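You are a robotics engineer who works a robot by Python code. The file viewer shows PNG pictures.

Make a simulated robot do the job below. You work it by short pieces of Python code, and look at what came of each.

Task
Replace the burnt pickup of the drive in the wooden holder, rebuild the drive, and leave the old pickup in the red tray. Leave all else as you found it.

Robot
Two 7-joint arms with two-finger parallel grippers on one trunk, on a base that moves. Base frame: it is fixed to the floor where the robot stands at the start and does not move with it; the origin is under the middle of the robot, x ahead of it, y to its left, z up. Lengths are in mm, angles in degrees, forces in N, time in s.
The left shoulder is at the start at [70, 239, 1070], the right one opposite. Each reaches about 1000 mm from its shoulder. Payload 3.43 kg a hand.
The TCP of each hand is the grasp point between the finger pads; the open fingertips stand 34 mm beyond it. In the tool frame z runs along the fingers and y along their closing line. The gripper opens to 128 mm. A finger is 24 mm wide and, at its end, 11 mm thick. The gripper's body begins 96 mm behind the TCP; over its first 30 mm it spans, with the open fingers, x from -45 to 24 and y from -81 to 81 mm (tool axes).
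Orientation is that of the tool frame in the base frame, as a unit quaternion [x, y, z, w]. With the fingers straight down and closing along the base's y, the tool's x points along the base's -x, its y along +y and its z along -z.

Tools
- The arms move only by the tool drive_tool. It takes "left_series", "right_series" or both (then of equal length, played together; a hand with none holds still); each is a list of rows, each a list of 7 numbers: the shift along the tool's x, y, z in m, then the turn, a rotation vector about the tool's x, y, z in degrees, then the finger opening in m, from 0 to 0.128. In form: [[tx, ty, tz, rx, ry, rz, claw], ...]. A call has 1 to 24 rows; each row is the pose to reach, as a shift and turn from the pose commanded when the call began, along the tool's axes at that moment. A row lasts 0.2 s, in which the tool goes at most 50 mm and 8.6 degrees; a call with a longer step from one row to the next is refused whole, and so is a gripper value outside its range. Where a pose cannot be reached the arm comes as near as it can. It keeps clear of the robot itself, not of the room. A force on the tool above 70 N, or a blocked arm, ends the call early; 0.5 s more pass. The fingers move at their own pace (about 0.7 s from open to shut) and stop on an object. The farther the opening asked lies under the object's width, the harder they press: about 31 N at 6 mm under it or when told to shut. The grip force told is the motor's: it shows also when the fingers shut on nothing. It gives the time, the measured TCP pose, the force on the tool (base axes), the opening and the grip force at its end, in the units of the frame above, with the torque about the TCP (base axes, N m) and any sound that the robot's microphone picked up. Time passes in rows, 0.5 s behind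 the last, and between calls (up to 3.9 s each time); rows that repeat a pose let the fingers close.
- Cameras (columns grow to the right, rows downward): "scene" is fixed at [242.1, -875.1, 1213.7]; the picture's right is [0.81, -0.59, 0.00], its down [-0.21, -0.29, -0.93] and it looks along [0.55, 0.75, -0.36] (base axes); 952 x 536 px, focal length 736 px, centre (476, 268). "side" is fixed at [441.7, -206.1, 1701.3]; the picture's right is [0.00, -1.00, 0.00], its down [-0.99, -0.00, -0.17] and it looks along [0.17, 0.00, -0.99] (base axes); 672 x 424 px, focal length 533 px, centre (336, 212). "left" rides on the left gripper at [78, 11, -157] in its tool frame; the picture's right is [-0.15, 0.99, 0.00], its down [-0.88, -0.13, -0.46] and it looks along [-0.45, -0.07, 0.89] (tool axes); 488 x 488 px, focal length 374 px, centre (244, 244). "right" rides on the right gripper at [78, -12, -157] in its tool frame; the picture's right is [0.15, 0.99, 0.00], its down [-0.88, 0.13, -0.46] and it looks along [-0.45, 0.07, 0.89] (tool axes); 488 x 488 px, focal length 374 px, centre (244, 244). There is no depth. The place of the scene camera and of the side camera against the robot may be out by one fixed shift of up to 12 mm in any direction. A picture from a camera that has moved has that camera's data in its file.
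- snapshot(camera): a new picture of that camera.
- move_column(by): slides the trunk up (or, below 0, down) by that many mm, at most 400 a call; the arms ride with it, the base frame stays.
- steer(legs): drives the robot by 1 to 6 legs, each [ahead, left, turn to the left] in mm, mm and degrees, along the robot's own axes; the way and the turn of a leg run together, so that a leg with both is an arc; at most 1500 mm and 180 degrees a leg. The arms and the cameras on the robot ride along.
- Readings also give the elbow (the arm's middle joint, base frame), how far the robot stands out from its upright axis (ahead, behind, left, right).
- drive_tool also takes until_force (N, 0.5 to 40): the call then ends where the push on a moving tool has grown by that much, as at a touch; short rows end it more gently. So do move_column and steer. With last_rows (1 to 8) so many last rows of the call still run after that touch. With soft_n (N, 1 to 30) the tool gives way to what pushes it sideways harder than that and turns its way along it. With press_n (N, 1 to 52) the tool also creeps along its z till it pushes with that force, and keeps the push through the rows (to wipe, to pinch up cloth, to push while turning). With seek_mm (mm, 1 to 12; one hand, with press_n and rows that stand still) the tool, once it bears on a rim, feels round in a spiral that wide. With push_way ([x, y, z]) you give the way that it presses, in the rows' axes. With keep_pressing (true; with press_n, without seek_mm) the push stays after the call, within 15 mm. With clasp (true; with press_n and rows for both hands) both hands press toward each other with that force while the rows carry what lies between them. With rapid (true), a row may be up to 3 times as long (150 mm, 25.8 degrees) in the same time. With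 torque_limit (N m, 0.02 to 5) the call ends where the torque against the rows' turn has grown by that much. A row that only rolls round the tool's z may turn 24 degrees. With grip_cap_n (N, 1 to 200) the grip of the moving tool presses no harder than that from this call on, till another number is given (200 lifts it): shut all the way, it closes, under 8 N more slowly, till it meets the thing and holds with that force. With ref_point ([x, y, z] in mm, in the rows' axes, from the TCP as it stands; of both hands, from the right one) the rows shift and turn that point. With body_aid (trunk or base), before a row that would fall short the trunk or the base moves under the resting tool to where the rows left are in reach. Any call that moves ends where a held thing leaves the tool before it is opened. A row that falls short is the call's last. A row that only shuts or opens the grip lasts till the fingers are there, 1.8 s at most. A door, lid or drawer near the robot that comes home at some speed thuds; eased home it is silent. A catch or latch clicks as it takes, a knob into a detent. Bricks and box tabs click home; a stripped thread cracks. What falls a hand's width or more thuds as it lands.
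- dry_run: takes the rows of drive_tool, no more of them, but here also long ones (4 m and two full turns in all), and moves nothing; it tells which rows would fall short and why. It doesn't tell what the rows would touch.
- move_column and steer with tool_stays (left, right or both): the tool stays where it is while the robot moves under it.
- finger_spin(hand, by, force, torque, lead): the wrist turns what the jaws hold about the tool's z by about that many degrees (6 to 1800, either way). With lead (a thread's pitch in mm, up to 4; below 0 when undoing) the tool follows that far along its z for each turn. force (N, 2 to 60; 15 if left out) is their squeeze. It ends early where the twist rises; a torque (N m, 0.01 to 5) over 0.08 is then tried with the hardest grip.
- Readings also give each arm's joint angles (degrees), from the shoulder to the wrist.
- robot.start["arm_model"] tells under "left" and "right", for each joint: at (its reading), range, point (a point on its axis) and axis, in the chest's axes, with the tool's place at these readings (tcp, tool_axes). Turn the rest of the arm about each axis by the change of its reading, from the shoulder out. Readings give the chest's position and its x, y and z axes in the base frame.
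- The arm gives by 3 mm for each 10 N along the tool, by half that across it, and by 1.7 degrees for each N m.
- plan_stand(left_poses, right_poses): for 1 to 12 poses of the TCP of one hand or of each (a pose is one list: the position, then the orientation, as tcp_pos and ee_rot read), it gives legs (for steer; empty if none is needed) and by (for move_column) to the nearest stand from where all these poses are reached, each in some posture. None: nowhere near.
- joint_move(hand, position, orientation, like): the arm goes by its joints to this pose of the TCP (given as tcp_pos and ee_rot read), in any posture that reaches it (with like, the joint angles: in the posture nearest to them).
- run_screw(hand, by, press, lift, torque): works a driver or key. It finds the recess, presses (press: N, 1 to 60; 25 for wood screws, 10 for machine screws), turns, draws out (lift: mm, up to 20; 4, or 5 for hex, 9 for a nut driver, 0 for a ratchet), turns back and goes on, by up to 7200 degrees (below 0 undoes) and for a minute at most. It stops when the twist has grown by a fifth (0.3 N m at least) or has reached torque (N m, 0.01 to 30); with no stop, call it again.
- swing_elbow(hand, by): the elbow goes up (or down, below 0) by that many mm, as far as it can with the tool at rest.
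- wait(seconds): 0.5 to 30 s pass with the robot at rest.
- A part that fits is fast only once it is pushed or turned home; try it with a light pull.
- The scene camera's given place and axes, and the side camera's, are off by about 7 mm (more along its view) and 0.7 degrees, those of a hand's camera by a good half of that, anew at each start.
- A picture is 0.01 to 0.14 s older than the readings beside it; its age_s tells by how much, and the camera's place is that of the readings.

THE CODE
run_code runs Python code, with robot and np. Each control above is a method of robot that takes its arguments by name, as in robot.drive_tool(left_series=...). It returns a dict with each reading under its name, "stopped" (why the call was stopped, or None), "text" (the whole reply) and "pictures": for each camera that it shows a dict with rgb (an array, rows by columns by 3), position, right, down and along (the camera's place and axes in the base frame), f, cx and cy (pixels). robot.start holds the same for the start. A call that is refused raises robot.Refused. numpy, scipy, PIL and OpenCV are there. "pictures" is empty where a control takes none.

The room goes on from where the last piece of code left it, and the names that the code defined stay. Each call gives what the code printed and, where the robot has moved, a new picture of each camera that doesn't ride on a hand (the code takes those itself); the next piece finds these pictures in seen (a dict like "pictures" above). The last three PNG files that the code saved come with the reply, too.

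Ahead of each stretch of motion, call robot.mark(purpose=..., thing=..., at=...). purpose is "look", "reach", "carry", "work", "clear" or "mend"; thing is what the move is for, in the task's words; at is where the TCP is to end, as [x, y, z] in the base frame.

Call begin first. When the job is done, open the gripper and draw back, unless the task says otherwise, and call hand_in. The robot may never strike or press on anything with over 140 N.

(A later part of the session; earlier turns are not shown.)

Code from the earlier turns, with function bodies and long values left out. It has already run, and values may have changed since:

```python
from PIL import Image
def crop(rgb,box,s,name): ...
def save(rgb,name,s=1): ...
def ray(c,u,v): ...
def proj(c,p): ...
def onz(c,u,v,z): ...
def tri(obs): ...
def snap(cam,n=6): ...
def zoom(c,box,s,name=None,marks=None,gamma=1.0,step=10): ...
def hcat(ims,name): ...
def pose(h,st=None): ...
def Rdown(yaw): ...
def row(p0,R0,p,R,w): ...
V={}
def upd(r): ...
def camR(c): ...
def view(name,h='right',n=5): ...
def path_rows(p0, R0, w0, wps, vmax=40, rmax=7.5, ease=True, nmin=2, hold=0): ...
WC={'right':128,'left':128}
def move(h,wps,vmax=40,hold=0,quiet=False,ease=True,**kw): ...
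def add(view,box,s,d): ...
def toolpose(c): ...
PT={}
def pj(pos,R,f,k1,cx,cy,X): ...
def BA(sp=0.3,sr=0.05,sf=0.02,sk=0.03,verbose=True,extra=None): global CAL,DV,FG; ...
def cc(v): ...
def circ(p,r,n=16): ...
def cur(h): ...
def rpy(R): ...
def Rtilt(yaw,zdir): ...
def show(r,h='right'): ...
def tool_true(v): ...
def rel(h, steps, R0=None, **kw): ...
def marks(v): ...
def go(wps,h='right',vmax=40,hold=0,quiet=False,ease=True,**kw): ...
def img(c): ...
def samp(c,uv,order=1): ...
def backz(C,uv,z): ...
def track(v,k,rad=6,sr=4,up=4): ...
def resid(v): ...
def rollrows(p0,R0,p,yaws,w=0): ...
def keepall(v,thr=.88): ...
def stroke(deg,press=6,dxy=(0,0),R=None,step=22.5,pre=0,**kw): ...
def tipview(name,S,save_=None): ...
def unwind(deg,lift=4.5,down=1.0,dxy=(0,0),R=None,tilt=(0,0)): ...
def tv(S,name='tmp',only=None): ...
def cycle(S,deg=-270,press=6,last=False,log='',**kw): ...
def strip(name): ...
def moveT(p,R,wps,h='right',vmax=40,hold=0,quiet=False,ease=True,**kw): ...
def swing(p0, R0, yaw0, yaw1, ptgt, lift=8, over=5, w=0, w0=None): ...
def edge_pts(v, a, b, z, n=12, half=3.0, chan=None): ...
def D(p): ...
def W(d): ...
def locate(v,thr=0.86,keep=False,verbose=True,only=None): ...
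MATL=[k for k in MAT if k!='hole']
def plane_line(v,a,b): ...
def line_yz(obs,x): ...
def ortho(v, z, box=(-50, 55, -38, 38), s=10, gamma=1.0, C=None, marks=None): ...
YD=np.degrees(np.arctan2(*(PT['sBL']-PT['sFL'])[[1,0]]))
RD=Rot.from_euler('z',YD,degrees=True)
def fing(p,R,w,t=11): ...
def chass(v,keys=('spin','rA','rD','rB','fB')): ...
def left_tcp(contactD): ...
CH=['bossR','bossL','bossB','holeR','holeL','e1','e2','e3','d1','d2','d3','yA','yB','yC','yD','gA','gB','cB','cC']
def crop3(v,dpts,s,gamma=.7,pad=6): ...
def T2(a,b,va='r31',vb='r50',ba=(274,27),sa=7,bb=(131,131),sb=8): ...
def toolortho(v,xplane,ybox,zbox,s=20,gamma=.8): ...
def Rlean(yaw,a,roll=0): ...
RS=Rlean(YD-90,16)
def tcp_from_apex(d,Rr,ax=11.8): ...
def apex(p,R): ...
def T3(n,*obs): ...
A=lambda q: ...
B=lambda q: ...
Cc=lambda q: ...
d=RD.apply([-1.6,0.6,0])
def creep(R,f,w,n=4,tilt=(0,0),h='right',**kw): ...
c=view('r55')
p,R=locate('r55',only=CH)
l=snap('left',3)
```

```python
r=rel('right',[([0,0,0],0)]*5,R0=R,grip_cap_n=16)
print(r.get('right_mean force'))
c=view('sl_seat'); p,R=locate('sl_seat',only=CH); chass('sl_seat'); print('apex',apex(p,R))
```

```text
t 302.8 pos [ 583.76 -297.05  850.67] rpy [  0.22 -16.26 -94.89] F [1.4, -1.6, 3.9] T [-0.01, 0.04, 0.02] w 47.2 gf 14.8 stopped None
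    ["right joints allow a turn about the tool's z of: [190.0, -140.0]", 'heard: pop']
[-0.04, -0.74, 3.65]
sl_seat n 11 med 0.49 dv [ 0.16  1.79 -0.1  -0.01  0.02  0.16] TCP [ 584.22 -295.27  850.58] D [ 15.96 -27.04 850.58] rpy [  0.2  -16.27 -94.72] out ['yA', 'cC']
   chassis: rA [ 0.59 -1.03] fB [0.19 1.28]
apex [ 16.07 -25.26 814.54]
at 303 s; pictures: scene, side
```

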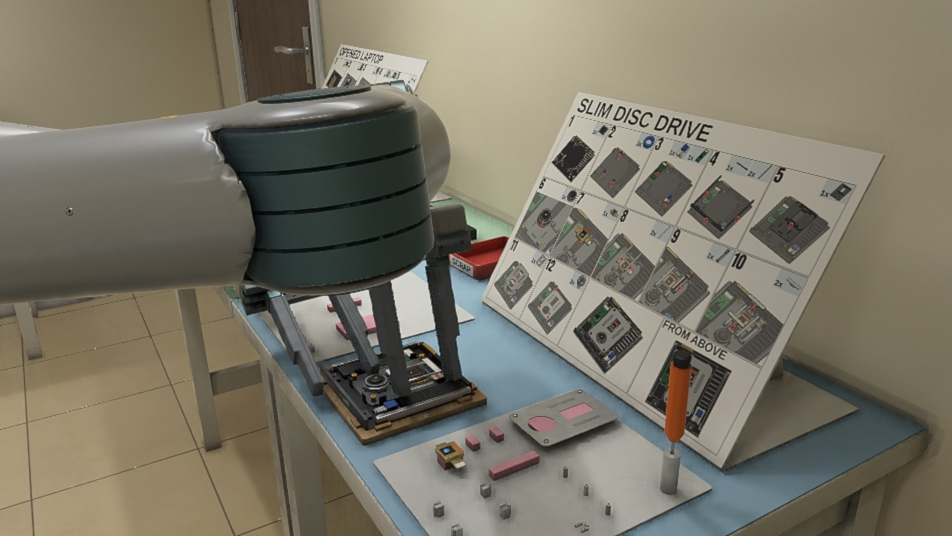

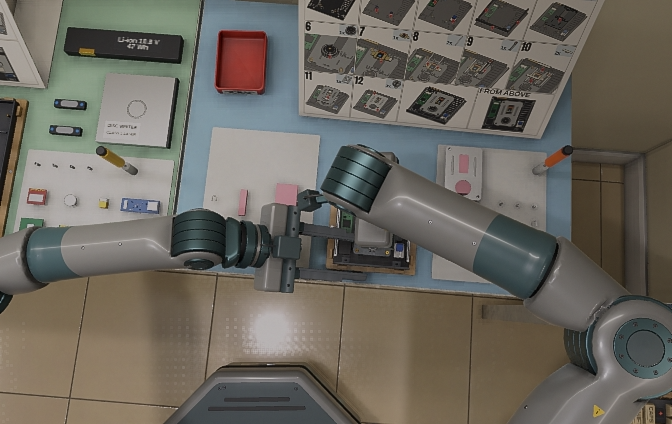

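```python
robot.mark(purpose='work',thing='sled with lead screw',at=list(p+[0,0,9]))
c0=V['sl_seat']
r=rel('right',[([0,0,z],0) for z in (1,2,3.5,5,7,9)],R0=R,until_force=7)
c=view('r56'); p,R=locate('r56',only=CH); chass('r56'); print('apex',apex(p,R))
l=snap('left',3)
o=Image.new('RGB',(1360,1040)); o.paste(zoom(c0,(165,150,335,215),8,gamma=.6),(0,0)); o.paste(zoom(c,(165,150,335,215),8,gamma=.6),(0,520)); o.save('a.png')
zoom(l['f32'][::-1,::-1],(50,260,200,340),9,'b.png',gamma=.7)
```

```text
t 304.5 pos [ 583.71 -295.6   857.74] rpy [  0.07 -16.17 -94.73] F [0.0, -1.0, 0.2] T [-0.02, 0.02, 0.02] w 47.2 gf 14.9 stopped None
    ["right joints allow a turn about the tool's z of: [190.0, -140.0]"]
r56 n 10 med 0.39 dv [ 0.63 -0.34 -0.17 -0.05  0.    0.09] TCP [ 584.52 -296.06  857.67] D [ 16.33 -27.8  857.67] rpy [  0.08 -16.22 -94.64] out ['yA', 'yC']
   chassis: spin [0.2  0.41] fB [0.46 1.24]
apex [ 16.37 -25.99 821.63]
at 304 s; pictures: scene, side, a.png, b.png
```

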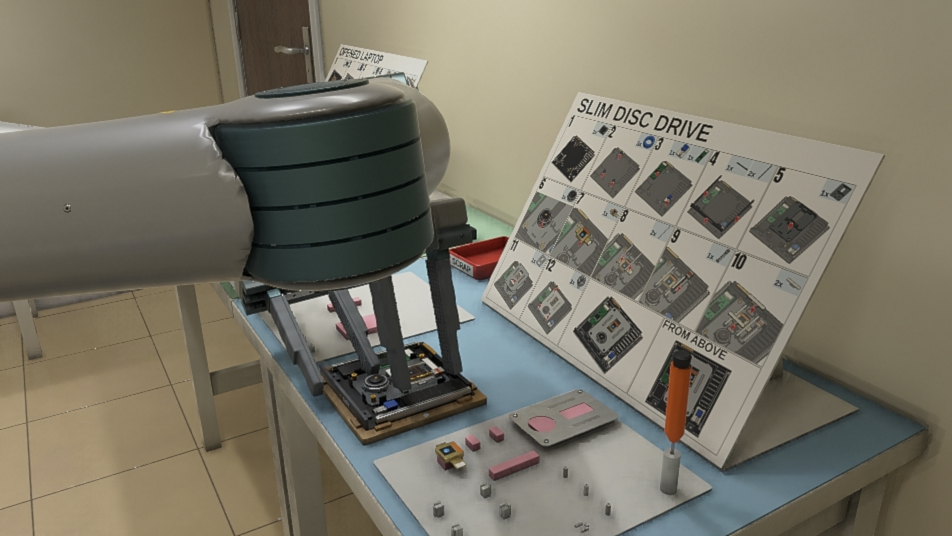

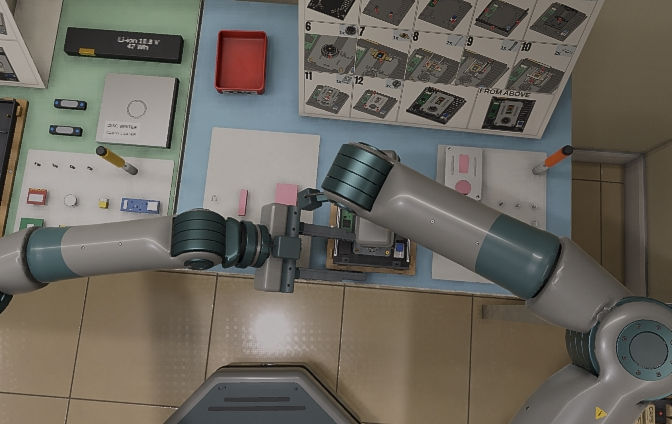

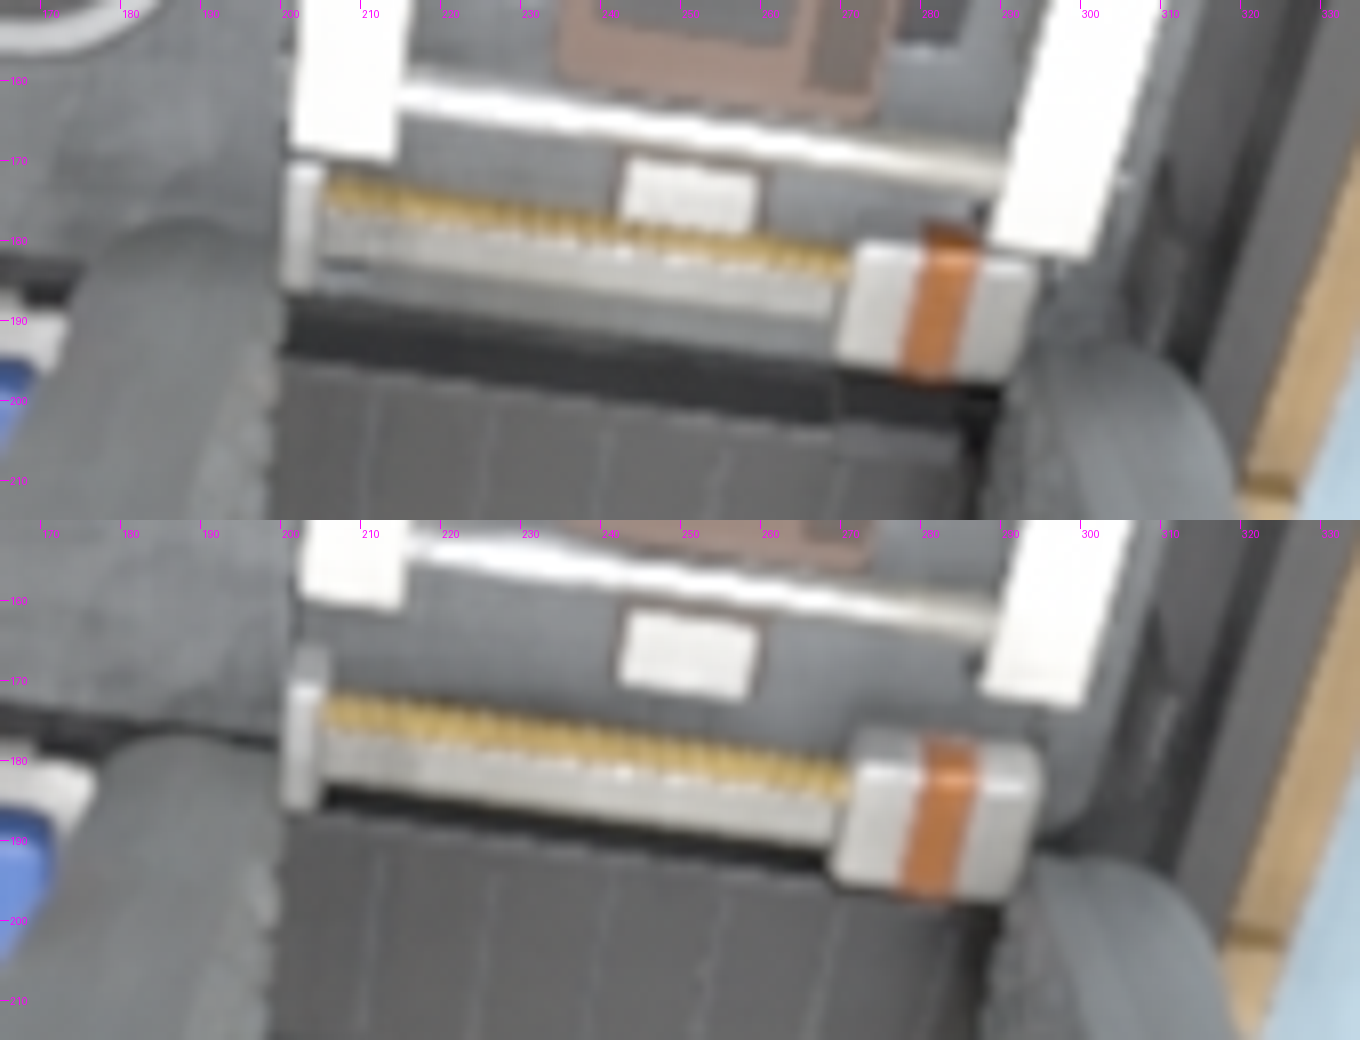

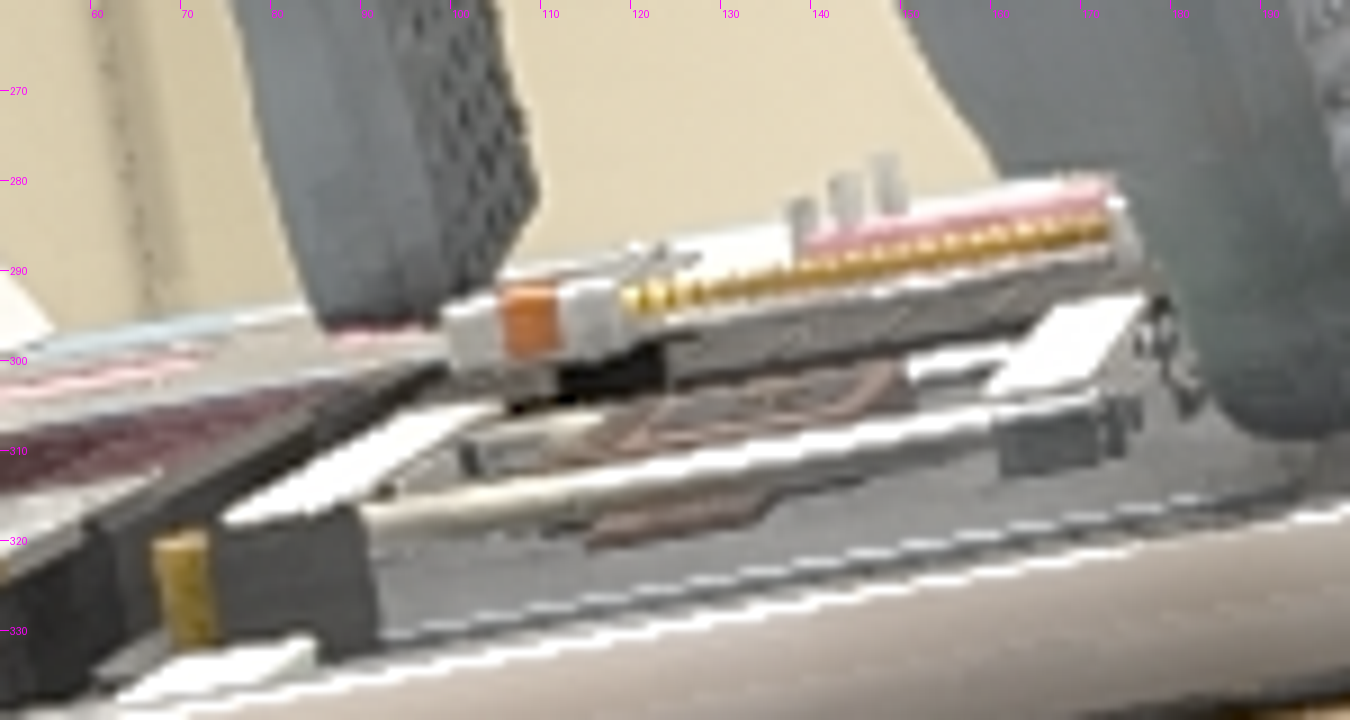

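```python
LF=np.mean([PT[k] for k in('lA','lB','lC','lD')],0); LF[2]=809.4
ps,Rs_=tool_true('sl_seat')
SLOFF=ps-W([16.2,-23.4,811.4])
tgt=LF+SLOFF; print(tgt)
robot.mark(purpose='carry',thing='sled with lead screw',at=list(tgt))
wps=[(p+[0,-6,16],RS,0,15),(tgt+[0,25,26],RS,0),(tgt+[0,0,12],RS,0,20),(tgt+[0,0,5],RS,0,6)]
print(robot.dry_run(right_series=path_rows(p,R,0,wps))['text'])
r=moveT(p,R,wps,hold=1)
c=view('r57'); p,R=locate('r57',only=MATL); print('off',RD.inv().apply(p-tgt))
save(c['rgb'],'a.png',2)
```

```text
[ 580.75 -451.86  848.58]
every row is in reach
t 306.7 pos [ 578.55 -452.43  855.41] rpy [ -0.21 -15.89 -95.18] F [0.8, 0.8, -0.6] T [0.0, 0.03, 0.0] w 47.2 gf 14.5 stopped None
    ["right joints allow a turn about the tool's z of: [210.0, -130.0]"]
r57 n 4 med 0.31 dv [ 0.57  0.09 -1.09  0.04  0.03  0.02] TCP [ 579.09 -452.24  854.23] D [  24.05 -183.89  854.23] rpy [ -0.25 -15.85 -95.15] out ['lC']
off [-1.62 -0.52  5.65]
at 307 s; pictures: scene, side, a.png
```

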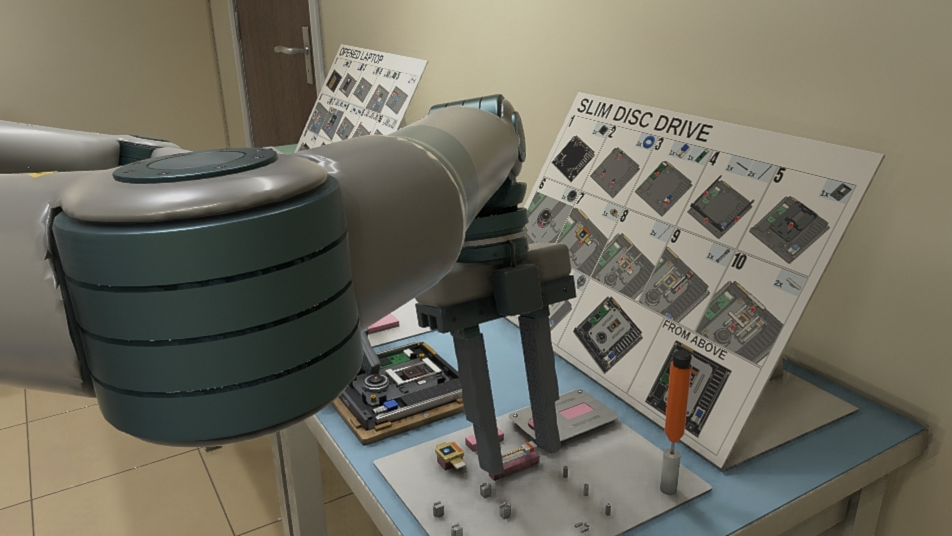

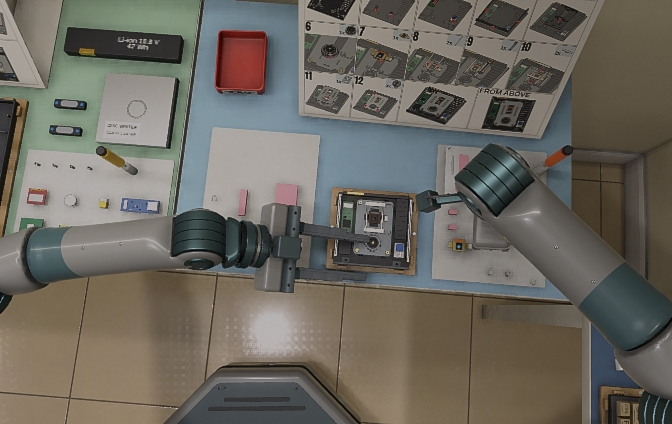

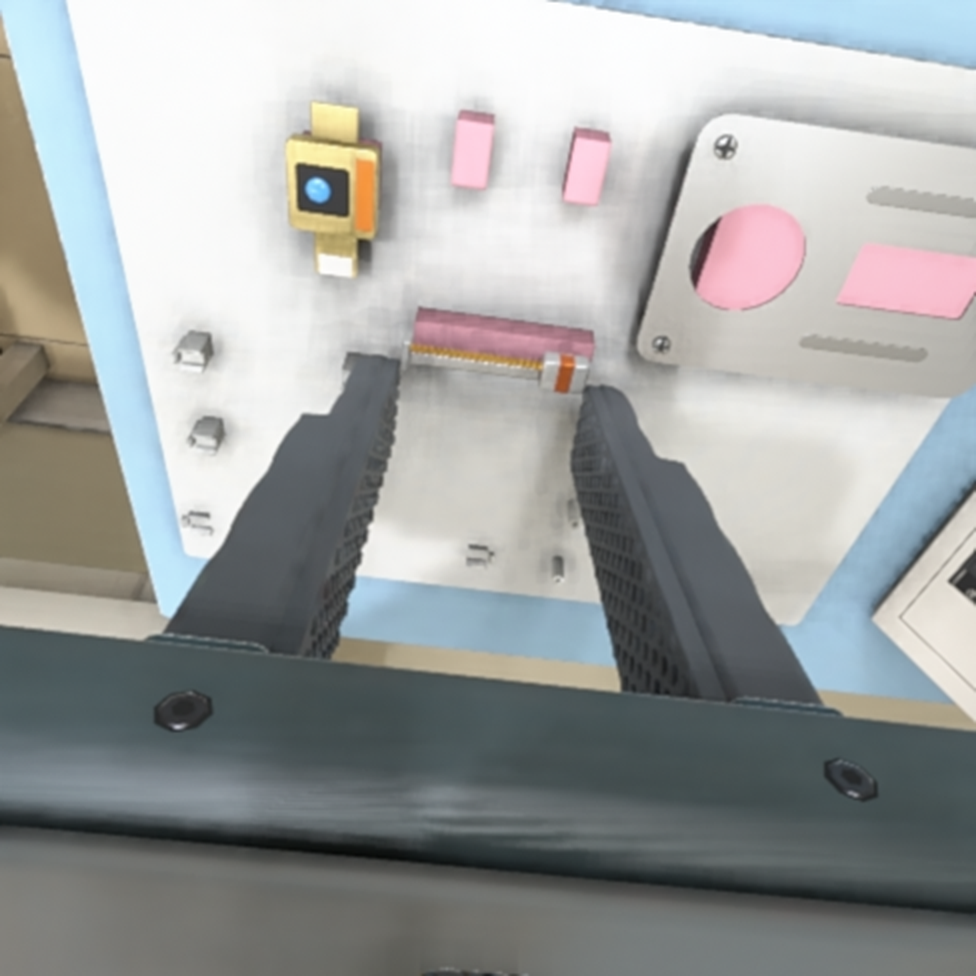

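```python
mk=[proj(cc('r57'),PT[k]) for k in MATL]
zoom(c,(70,40,330,300),5,'a.png',marks=mk,gamma=1.5)
```

```text
at 307 s; pictures: a.png
```

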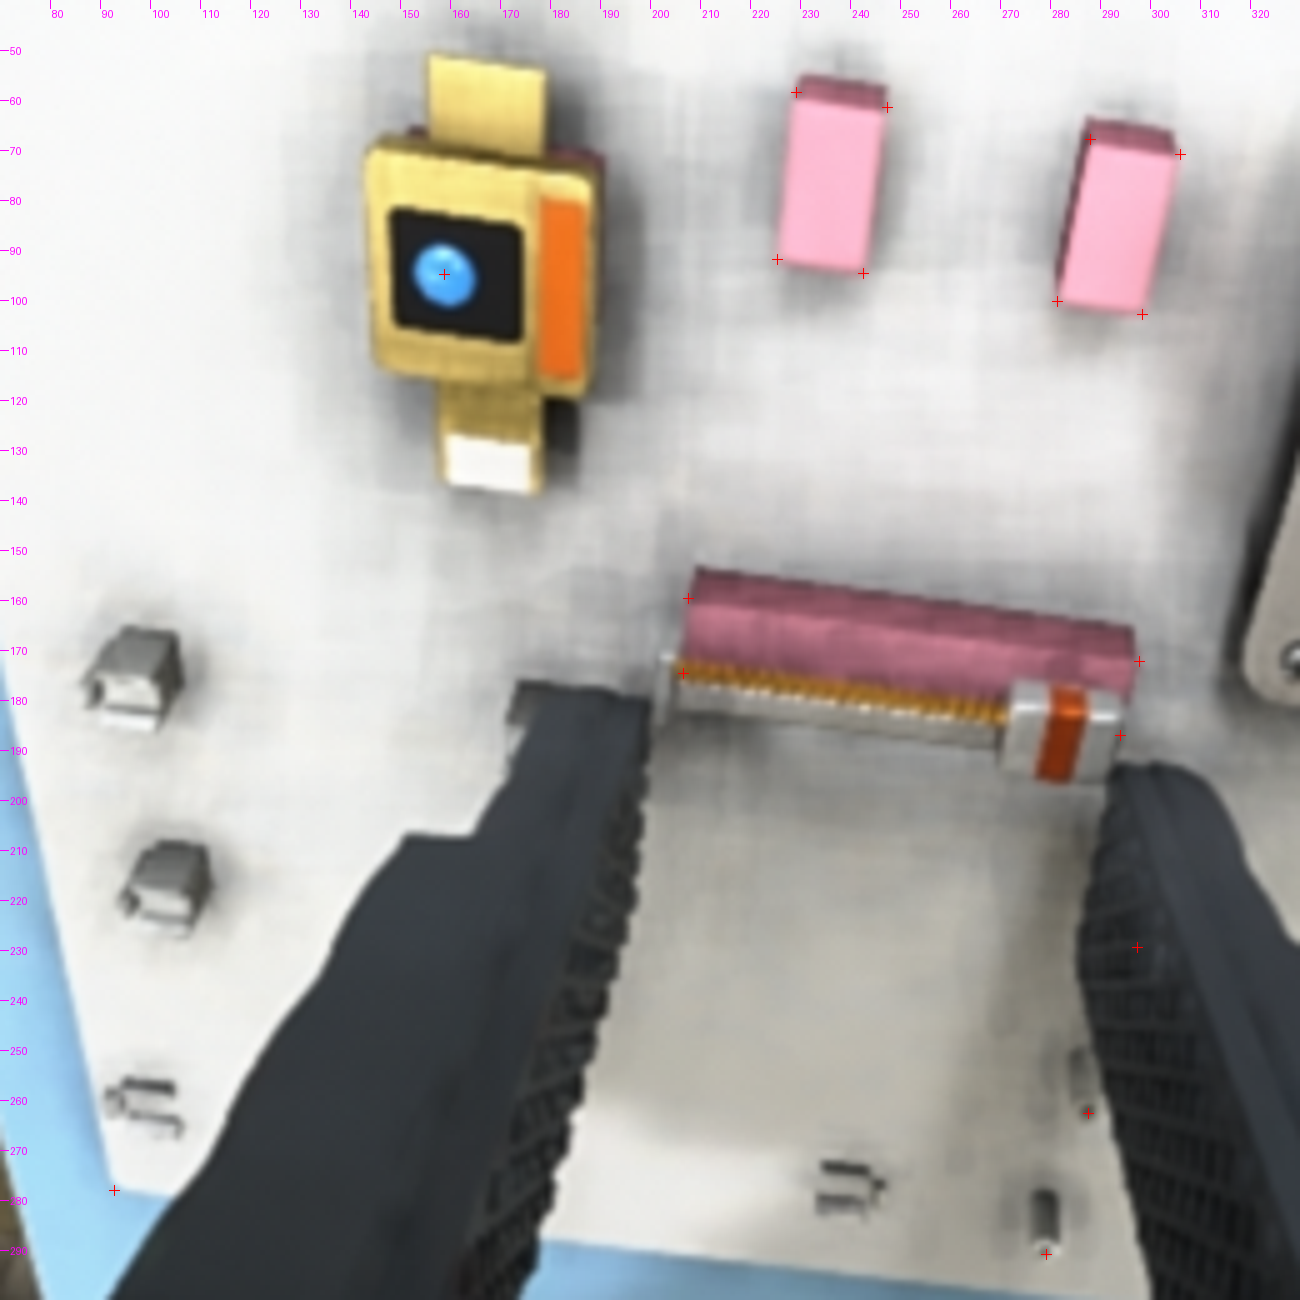

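```python
add('r57',(70,40),5,dict(s1B=(795,97),s1C=(884,110),s1A=(780,262),s1D=(866,275),s2B=(1090,143),s2C=(1177,156),s2A=(1058,303),s2D=(1142,316),lens=(444,275),lB=(688,600),lC=(1137,663),p1=(1046,1250),mA=(112,1190)))
C=cc('r57')
for n,q,z in [('blk2 foot FL',(515,681),801.5),('blk1 foot FL',(122,628),801.5),('blk1 foot RL',(178,632),801.5),('blk1 top far L',(103,678),812),('blk1 top far R',(160,683),812),('blk1 top near L',(101,722),812),('blk1 top near R',(158,728),812),('blk3 foot FL',(162,842),801.5),('blk3 foot RL',(207,845),801.5)]:
    X=onz(C,70+q[0]/5,40+q[1]/5,z); print(n,X,D(X))
print([D(q).round(1) for q in fing(tgt,R,52)])
for k in ['r29','r30','cov_pad']:
    print(k,D(cc(k)['position']))
save(V['cov_pad']['rgb'],'a.png',2)
```

```text
blk2 foot FL [ 536.87 -457.96  801.5 ] [ -17.54 -193.14  801.5 ]
blk1 foot FL [ 493.08 -454.17  801.5 ] [ -61.5  -193.04  801.5 ]
blk1 foot RL [ 499.35 -454.24  801.5 ] [ -55.24 -192.58  801.5 ]
blk1 top far L [ 494.62 -454.01  812.  ] [ -59.98 -192.75  812.  ]
blk1 top far R [ 500.74 -454.2   812.  ] [ -53.86 -192.42  812.  ]
blk1 top near L [ 493.06 -459.73  812.  ] [ -61.04 -198.58  812.  ]
blk1 top near R [ 499.27 -460.07  812.  ] [ -54.83 -198.39  812.  ]
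blk3 foot FL [ 491.22 -484.22  801.5 ] [ -60.83 -223.14  801.5 ]
blk3 foot RL [ 496.75 -484.26  801.5 ] [ -55.31 -222.71  801.5 ]
[array([  -0.6, -204. ,  819.3]), array([ -11.6, -203.9,  819.3]), array([  51.4, -204.4,  819. ]), array([  62.4, -204.4,  819. ]), array([  -0.5, -180.9,  812.7]), array([ -11.5, -180.8,  812.8]), array([  51.5, -181.3,  812.5]), array([  62.5, -181.4,  812.4])]
r29 [ -71.63   -8.89 1005.86]
r30 [  36.27 -156.68 1001.67]
cov_pad [  34.94 -156.29  996.28]
at 307 s; pictures: a.png
```

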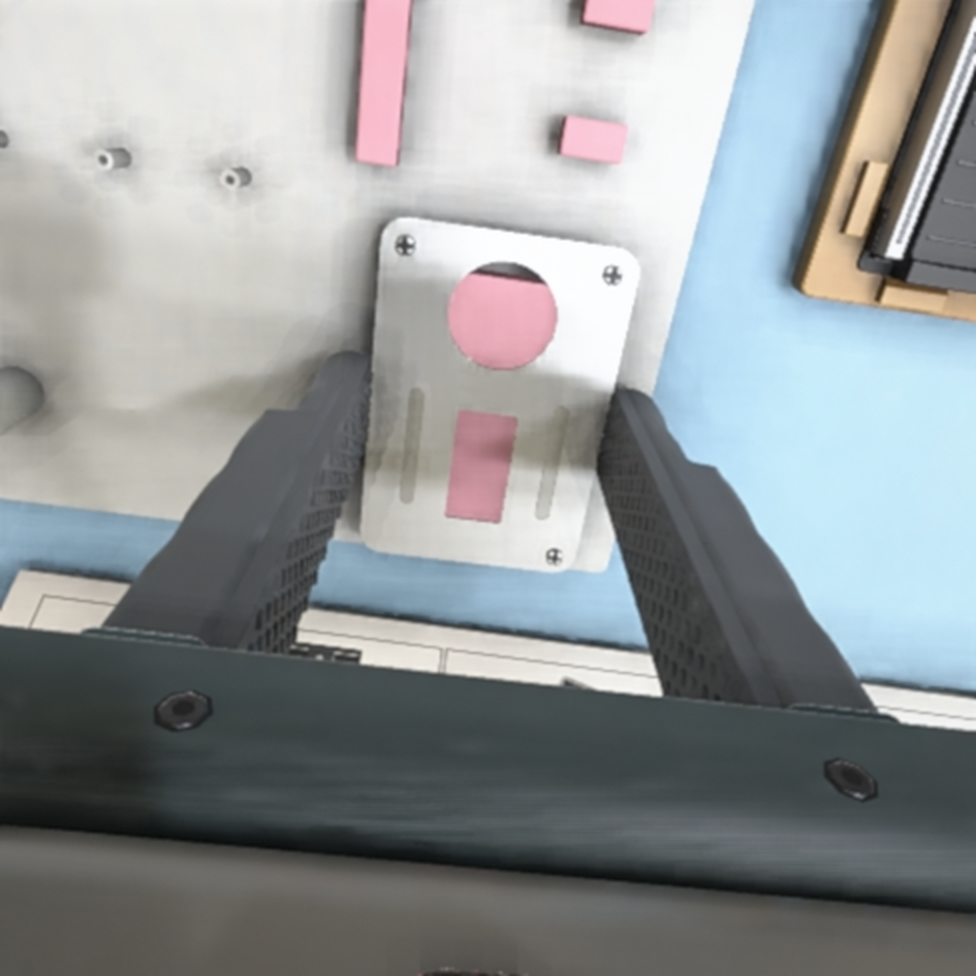

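```python
r=creep(R,1.5,0,n=3,tilt=(0.25,0.08))
c=view('sl_pad'); p,R=locate('sl_pad',only=MATL); print('off',RD.inv().apply(p-tgt))
zoom(c,(165,150,335,215),9,'a.png',gamma=1.2)
```

```text
t 307.6 pos [ 578.54 -452.86  853.95] rpy [ -0.2  -15.86 -95.25] F [0.5, 0.1, -0.2] T [0.02, 0.03, -0.04] w 47.2 gf 14.2 stopped None
    ["right joints allow a turn about the tool's z of: [210.0, -130.0]"]
sl_pad n 14 med 0.43 dv [ 0.76  0.42 -0.32  0.02  0.03  0.08] TCP [ 579.4  -452.41  853.59] D [  24.37 -184.02  853.59] rpy [ -0.23 -15.84 -95.16] out ['s1A', 's1D']
off [-1.29 -0.66  5.01]
at 308 s; pictures: scene, side, a.png
```

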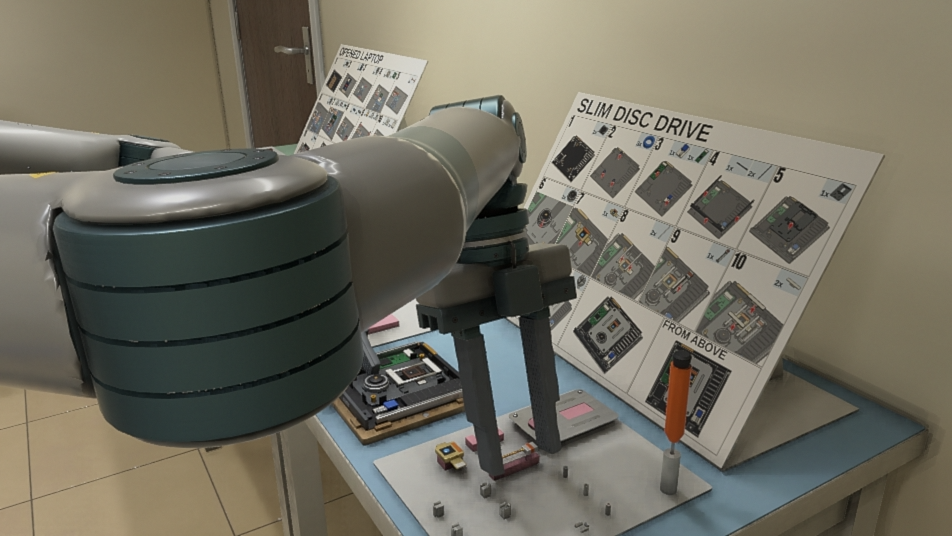

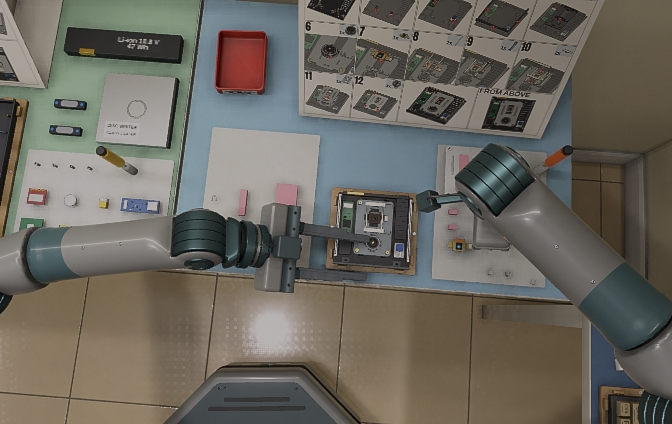

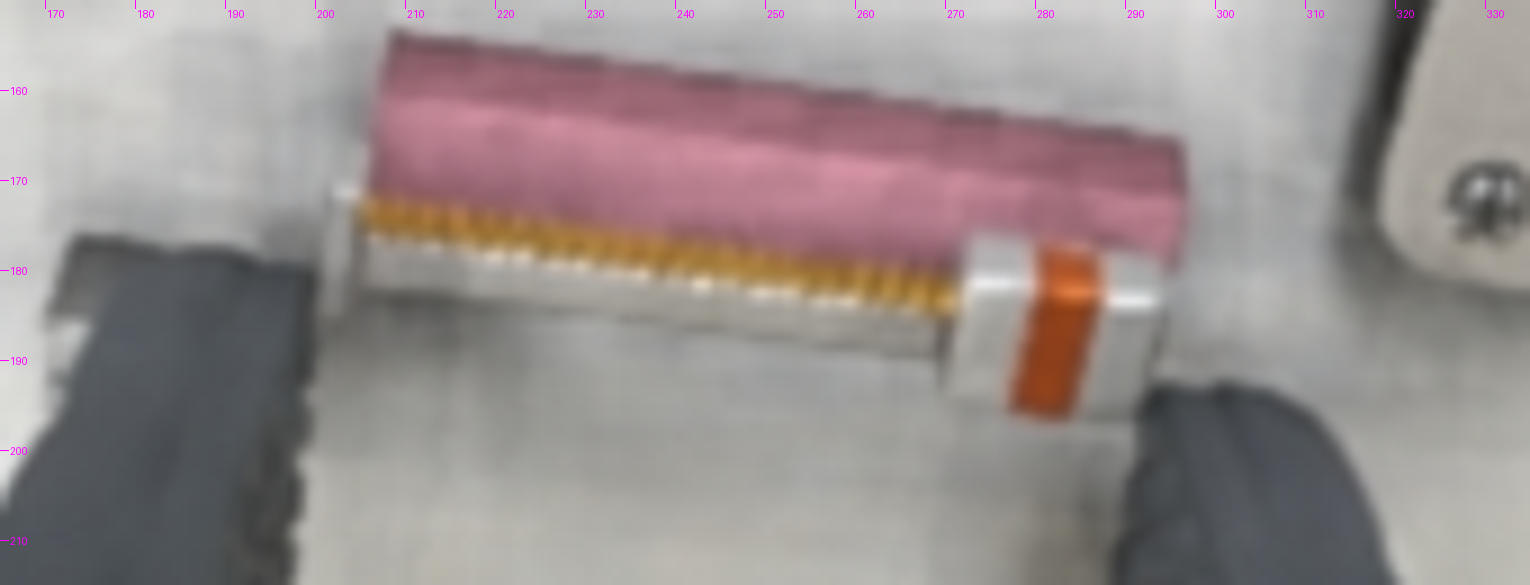

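```python
r=creep(R,3,0,n=8,tilt=(0.25,0.12))
c=view('sl_pad'); p,R=locate('sl_pad',only=MATL); print('off',RD.inv().apply(p-tgt), r.get('right_mean force'))
zoom(c,(165,150,335,215),9,'a.png',gamma=1.2)
```

```text
t 309.5 pos [ 580.33 -449.87  847.39] rpy [ -0.13 -15.72 -95.21] F [-0.8, 0.6, 1.2] T [0.03, -0.03, 0.03] w 47.2 gf 14.6 stopped None
    ["right joints allow a turn about the tool's z of: [210.0, -130.0]"]
sl_pad n 11 med 0.36 dv [ 0.12 -1.18  0.89 -0.1  -0.02  0.1 ] TCP [ 580.7  -451.27  848.48] D [  25.57 -182.78  848.48] rpy [ -0.1  -15.82 -95.13] out []
off [-0.1   0.58 -0.1 ] [-0.19, 0.34, 1.25]
at 310 s; pictures: scene, side, a.png
```

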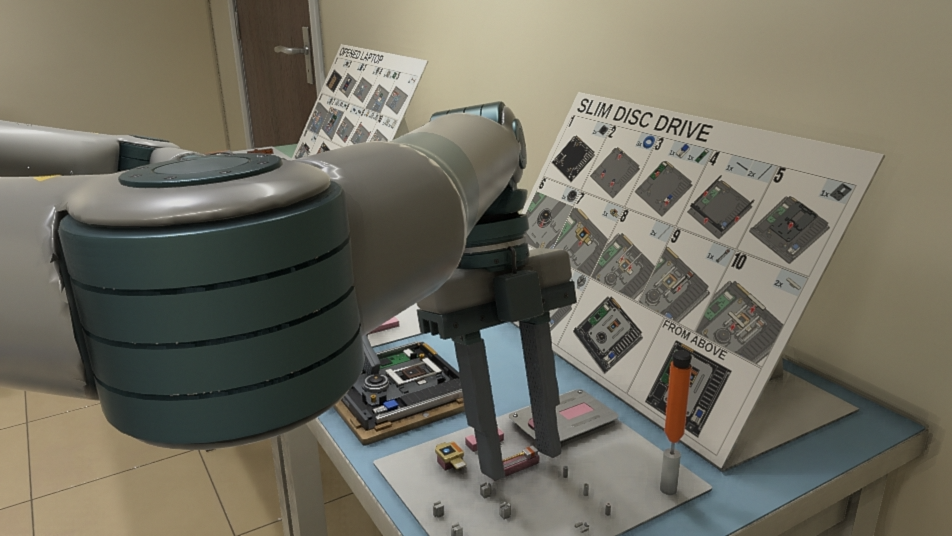

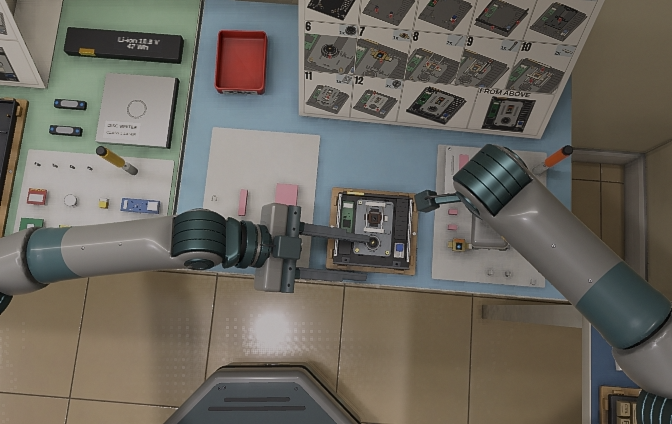

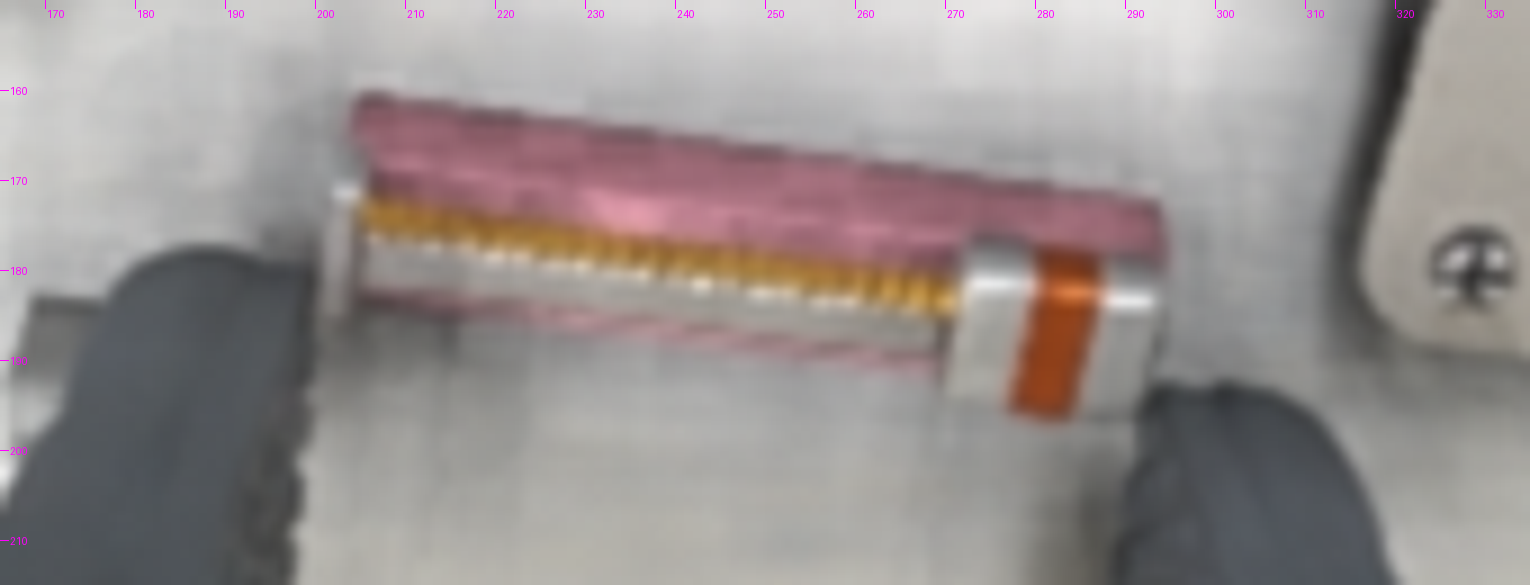

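```python
robot.mark(purpose='clear',thing='sled with lead screw',at=list(p+[0,0,12]))
r=rel('right',[([0,0,0],53)]*2,R0=R)
c=view('sl_rel',n=3); p,R=locate('sl_rel',only=MATL)
zoom(c,(165,150,335,215),9,'a.png',gamma=1.2)
hov=W([2.5,-0.3,854.5]); R0_=Rdown(YD)
robot.mark(purpose='reach',thing='front clamp bar',at=list(W([2.5,-0.3,848.5])))
wps=[(p+[0,0,10],RS,53,8),(p+[0,25,26],Rlean(YD-75,13),50),(W([4,-35,870]),R0_,38),(hov+[0,0,5],R0_,37.5,18),(hov,R0_,37.5,4)]
print(robot.dry_run(right_series=path_rows(p,R,53,wps,hold=1))['text'])
r=moveT(p,R,wps,hold=1)
c=view('r58'); p,R=locate('r58',only=CH); chass('r58')
zoom(c,(165,130,315,290),7,'b.png',gamma=.7)
```

```text
t 310.3 pos [ 580.56 -453.16  847.67] rpy [ -0.18 -15.77 -95.13] F [-0.9, -0.1, 0.0] T [-0.03, -0.02, 0.02] w 53.1 gf 0.2 stopped None
    ["right joints allow a turn about the tool's z of: [210.0, -130.0]"]
sl_rel n 10 med 0.37 dv [ 0.45  1.33  0.41 -0.02 -0.02 -0.  ] TCP [ 581.06 -451.88  848.13] D [  25.98 -183.36  848.13] rpy [ -0.15 -15.79 -95.14] out []
every row is in reach
t 314.7 pos [ 573.32 -266.09  855.27] rpy [ 0.04 -0.41 -4.5 ] F [-0.2, -0.4, 0.5] T [0.03, 0.01, 0.0] w 38.2 gf 0.0 stopped None
    ["right joints allow a turn about the tool's z of: [290.0, -50.0]"]
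r58 n 11 med 0.31 dv [-0.2  -0.79 -1.09 -0.01  0.03 -0.04] TCP [ 573.04 -266.96  854.14] D [  2.44   0.23 854.14] rpy [ 0.03 -0.39 -4.53] out []
   chassis: spin [-0.56  0.35] rD [-0.62  0.17] rB [-0.61  0.31] fB [-1.56  0.41]
at 315 s; pictures: scene, side, a.png, b.png
```

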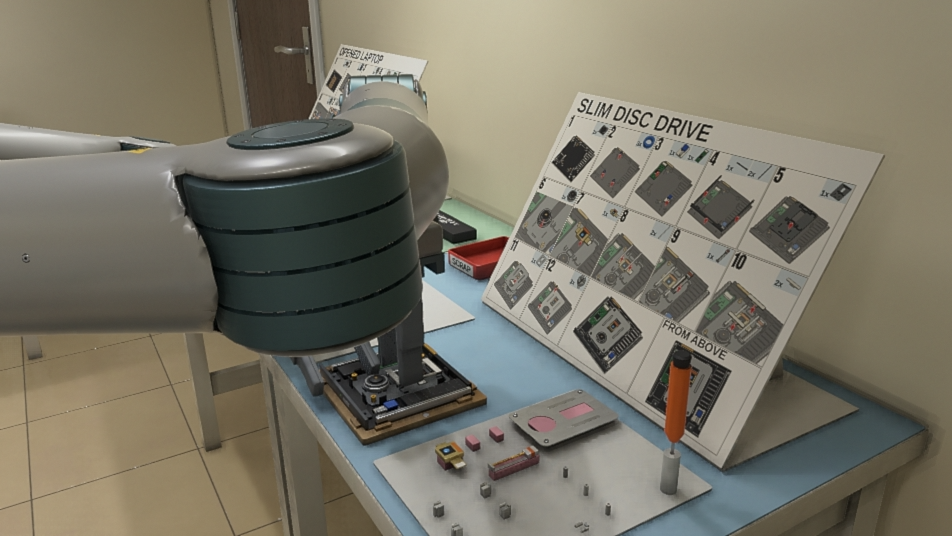

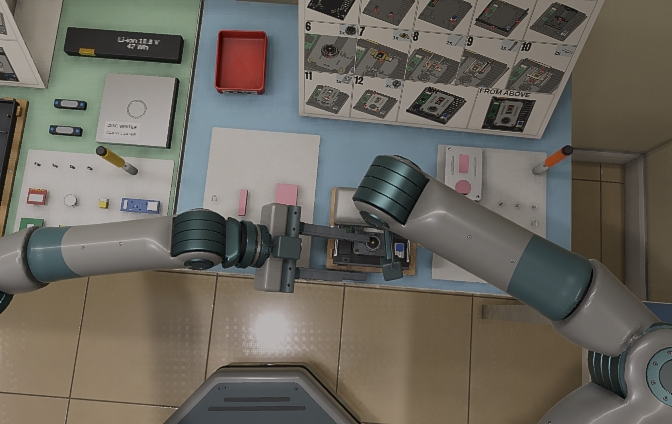

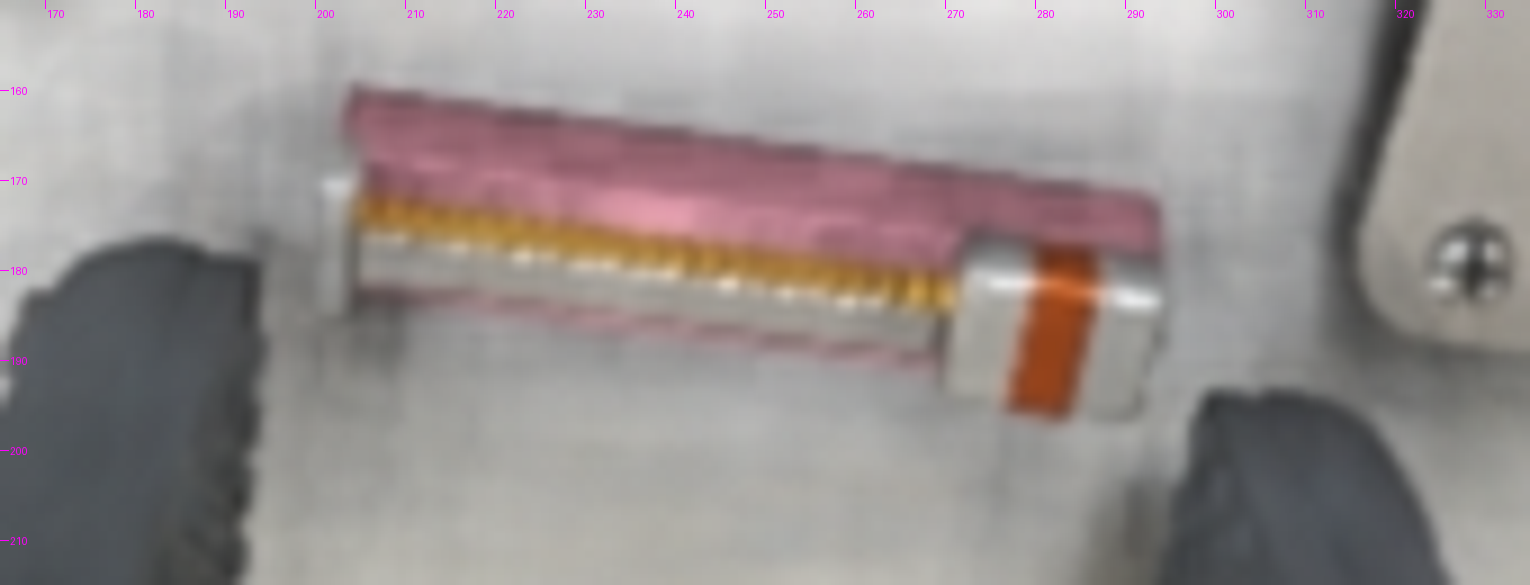

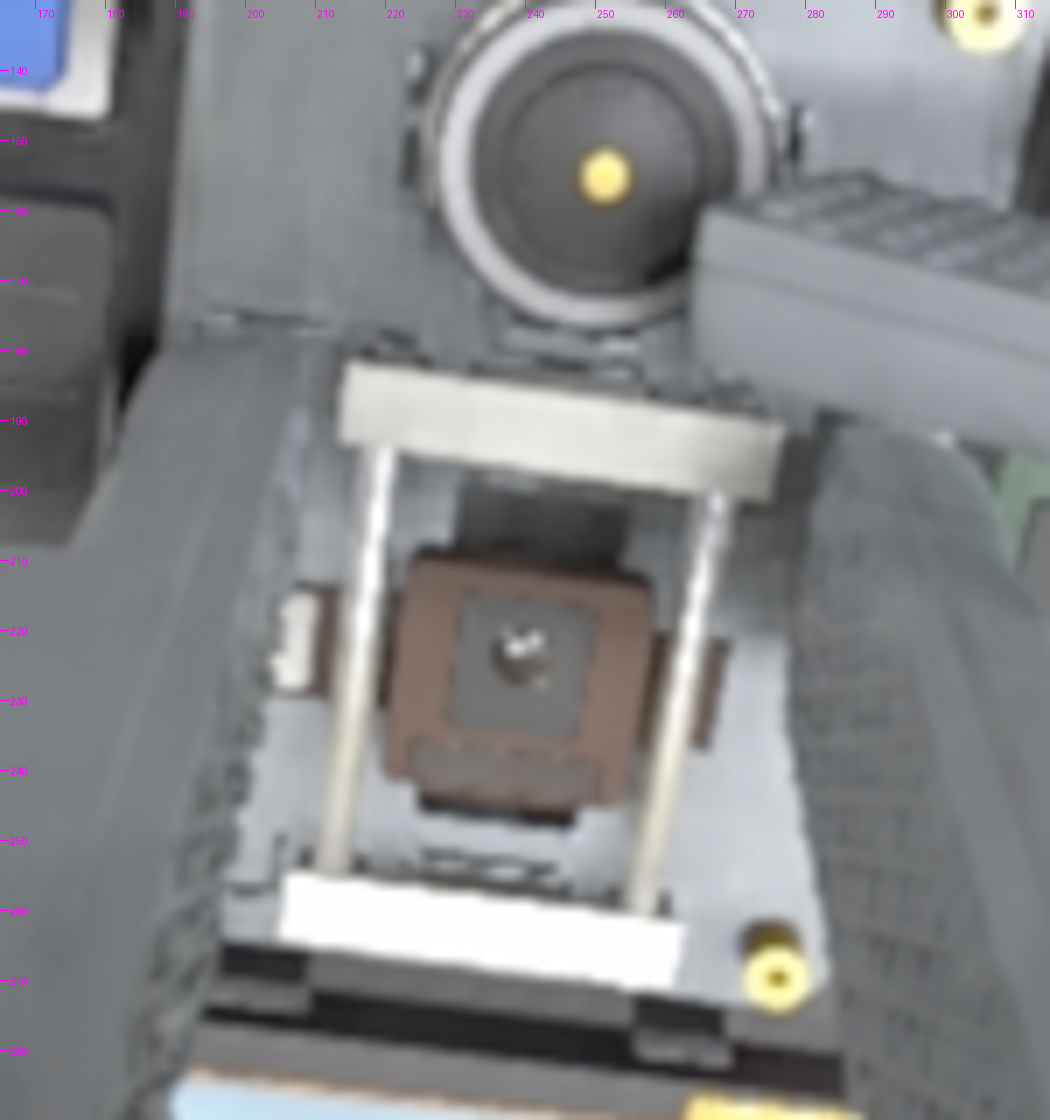

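```python
r=creep(R,3,37.5,n=10,tilt=(0,-0.08))
c=view('r59'); p,R=locate('r59',only=CH); chass('r59')
if p[2]<849.3 and abs(D(p)[1]+.2)<1:
    r=rel('right',[([0,0,0],0)]*5,R0=R,grip_cap_n=16)
    c=view('fb_seat2'); p,R=locate('fb_seat2',only=CH); chass('fb_seat2')
l=snap('left',3)
hcat([zoom(c,(180,160,300,290),5),zoom(l['f32'][::-1,::-1],(50,240,300,370),4)],'a.png')
```

```text
t 316.8 pos [ 572.39 -266.38  847.7 ] rpy [-0.06 -0.45 -4.57] F [1.1, 0.1, 3.7] T [-0.1, 0.01, -0.01] w 38.2 gf 0.4 stopped None
    ["right joints allow a turn about the tool's z of: [290.0, -50.0]"]
r59 n 10 med 0.26 dv [ 0.71 -0.87  1.05 -0.01 -0.    0.05] TCP [ 573.1  -267.22  848.75] D [  2.53  -0.03 848.75] rpy [-0.07 -0.45 -4.52] out []
   chassis: spin [-0.51  0.37] rD [-0.44  0.07] rB [-0.58  0.2 ] fB [-1.76  0.53]
t 318.4 pos [ 572.64 -267.46  848.78] rpy [ 0.08 -0.2  -4.59] F [0.9, -1.1, 3.0] T [-0.02, -0.03, 0.02] w 32.2 gf 15.0 stopped None
    ["right joints allow a turn about the tool's z of: [290.0, -50.0]"]
fb_seat2 n 9 med 0.18 dv [ 0.6  -0.03  0.12  0.   -0.    0.04] TCP [ 573.24 -267.43  848.9 ] D [  2.68  -0.22 848.9 ] rpy [ 0.09 -0.2  -4.55] out []
   chassis: spin [-0.52  0.42] rB [-0.6   0.28]
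at 318 s; pictures: scene, side, a.png
```

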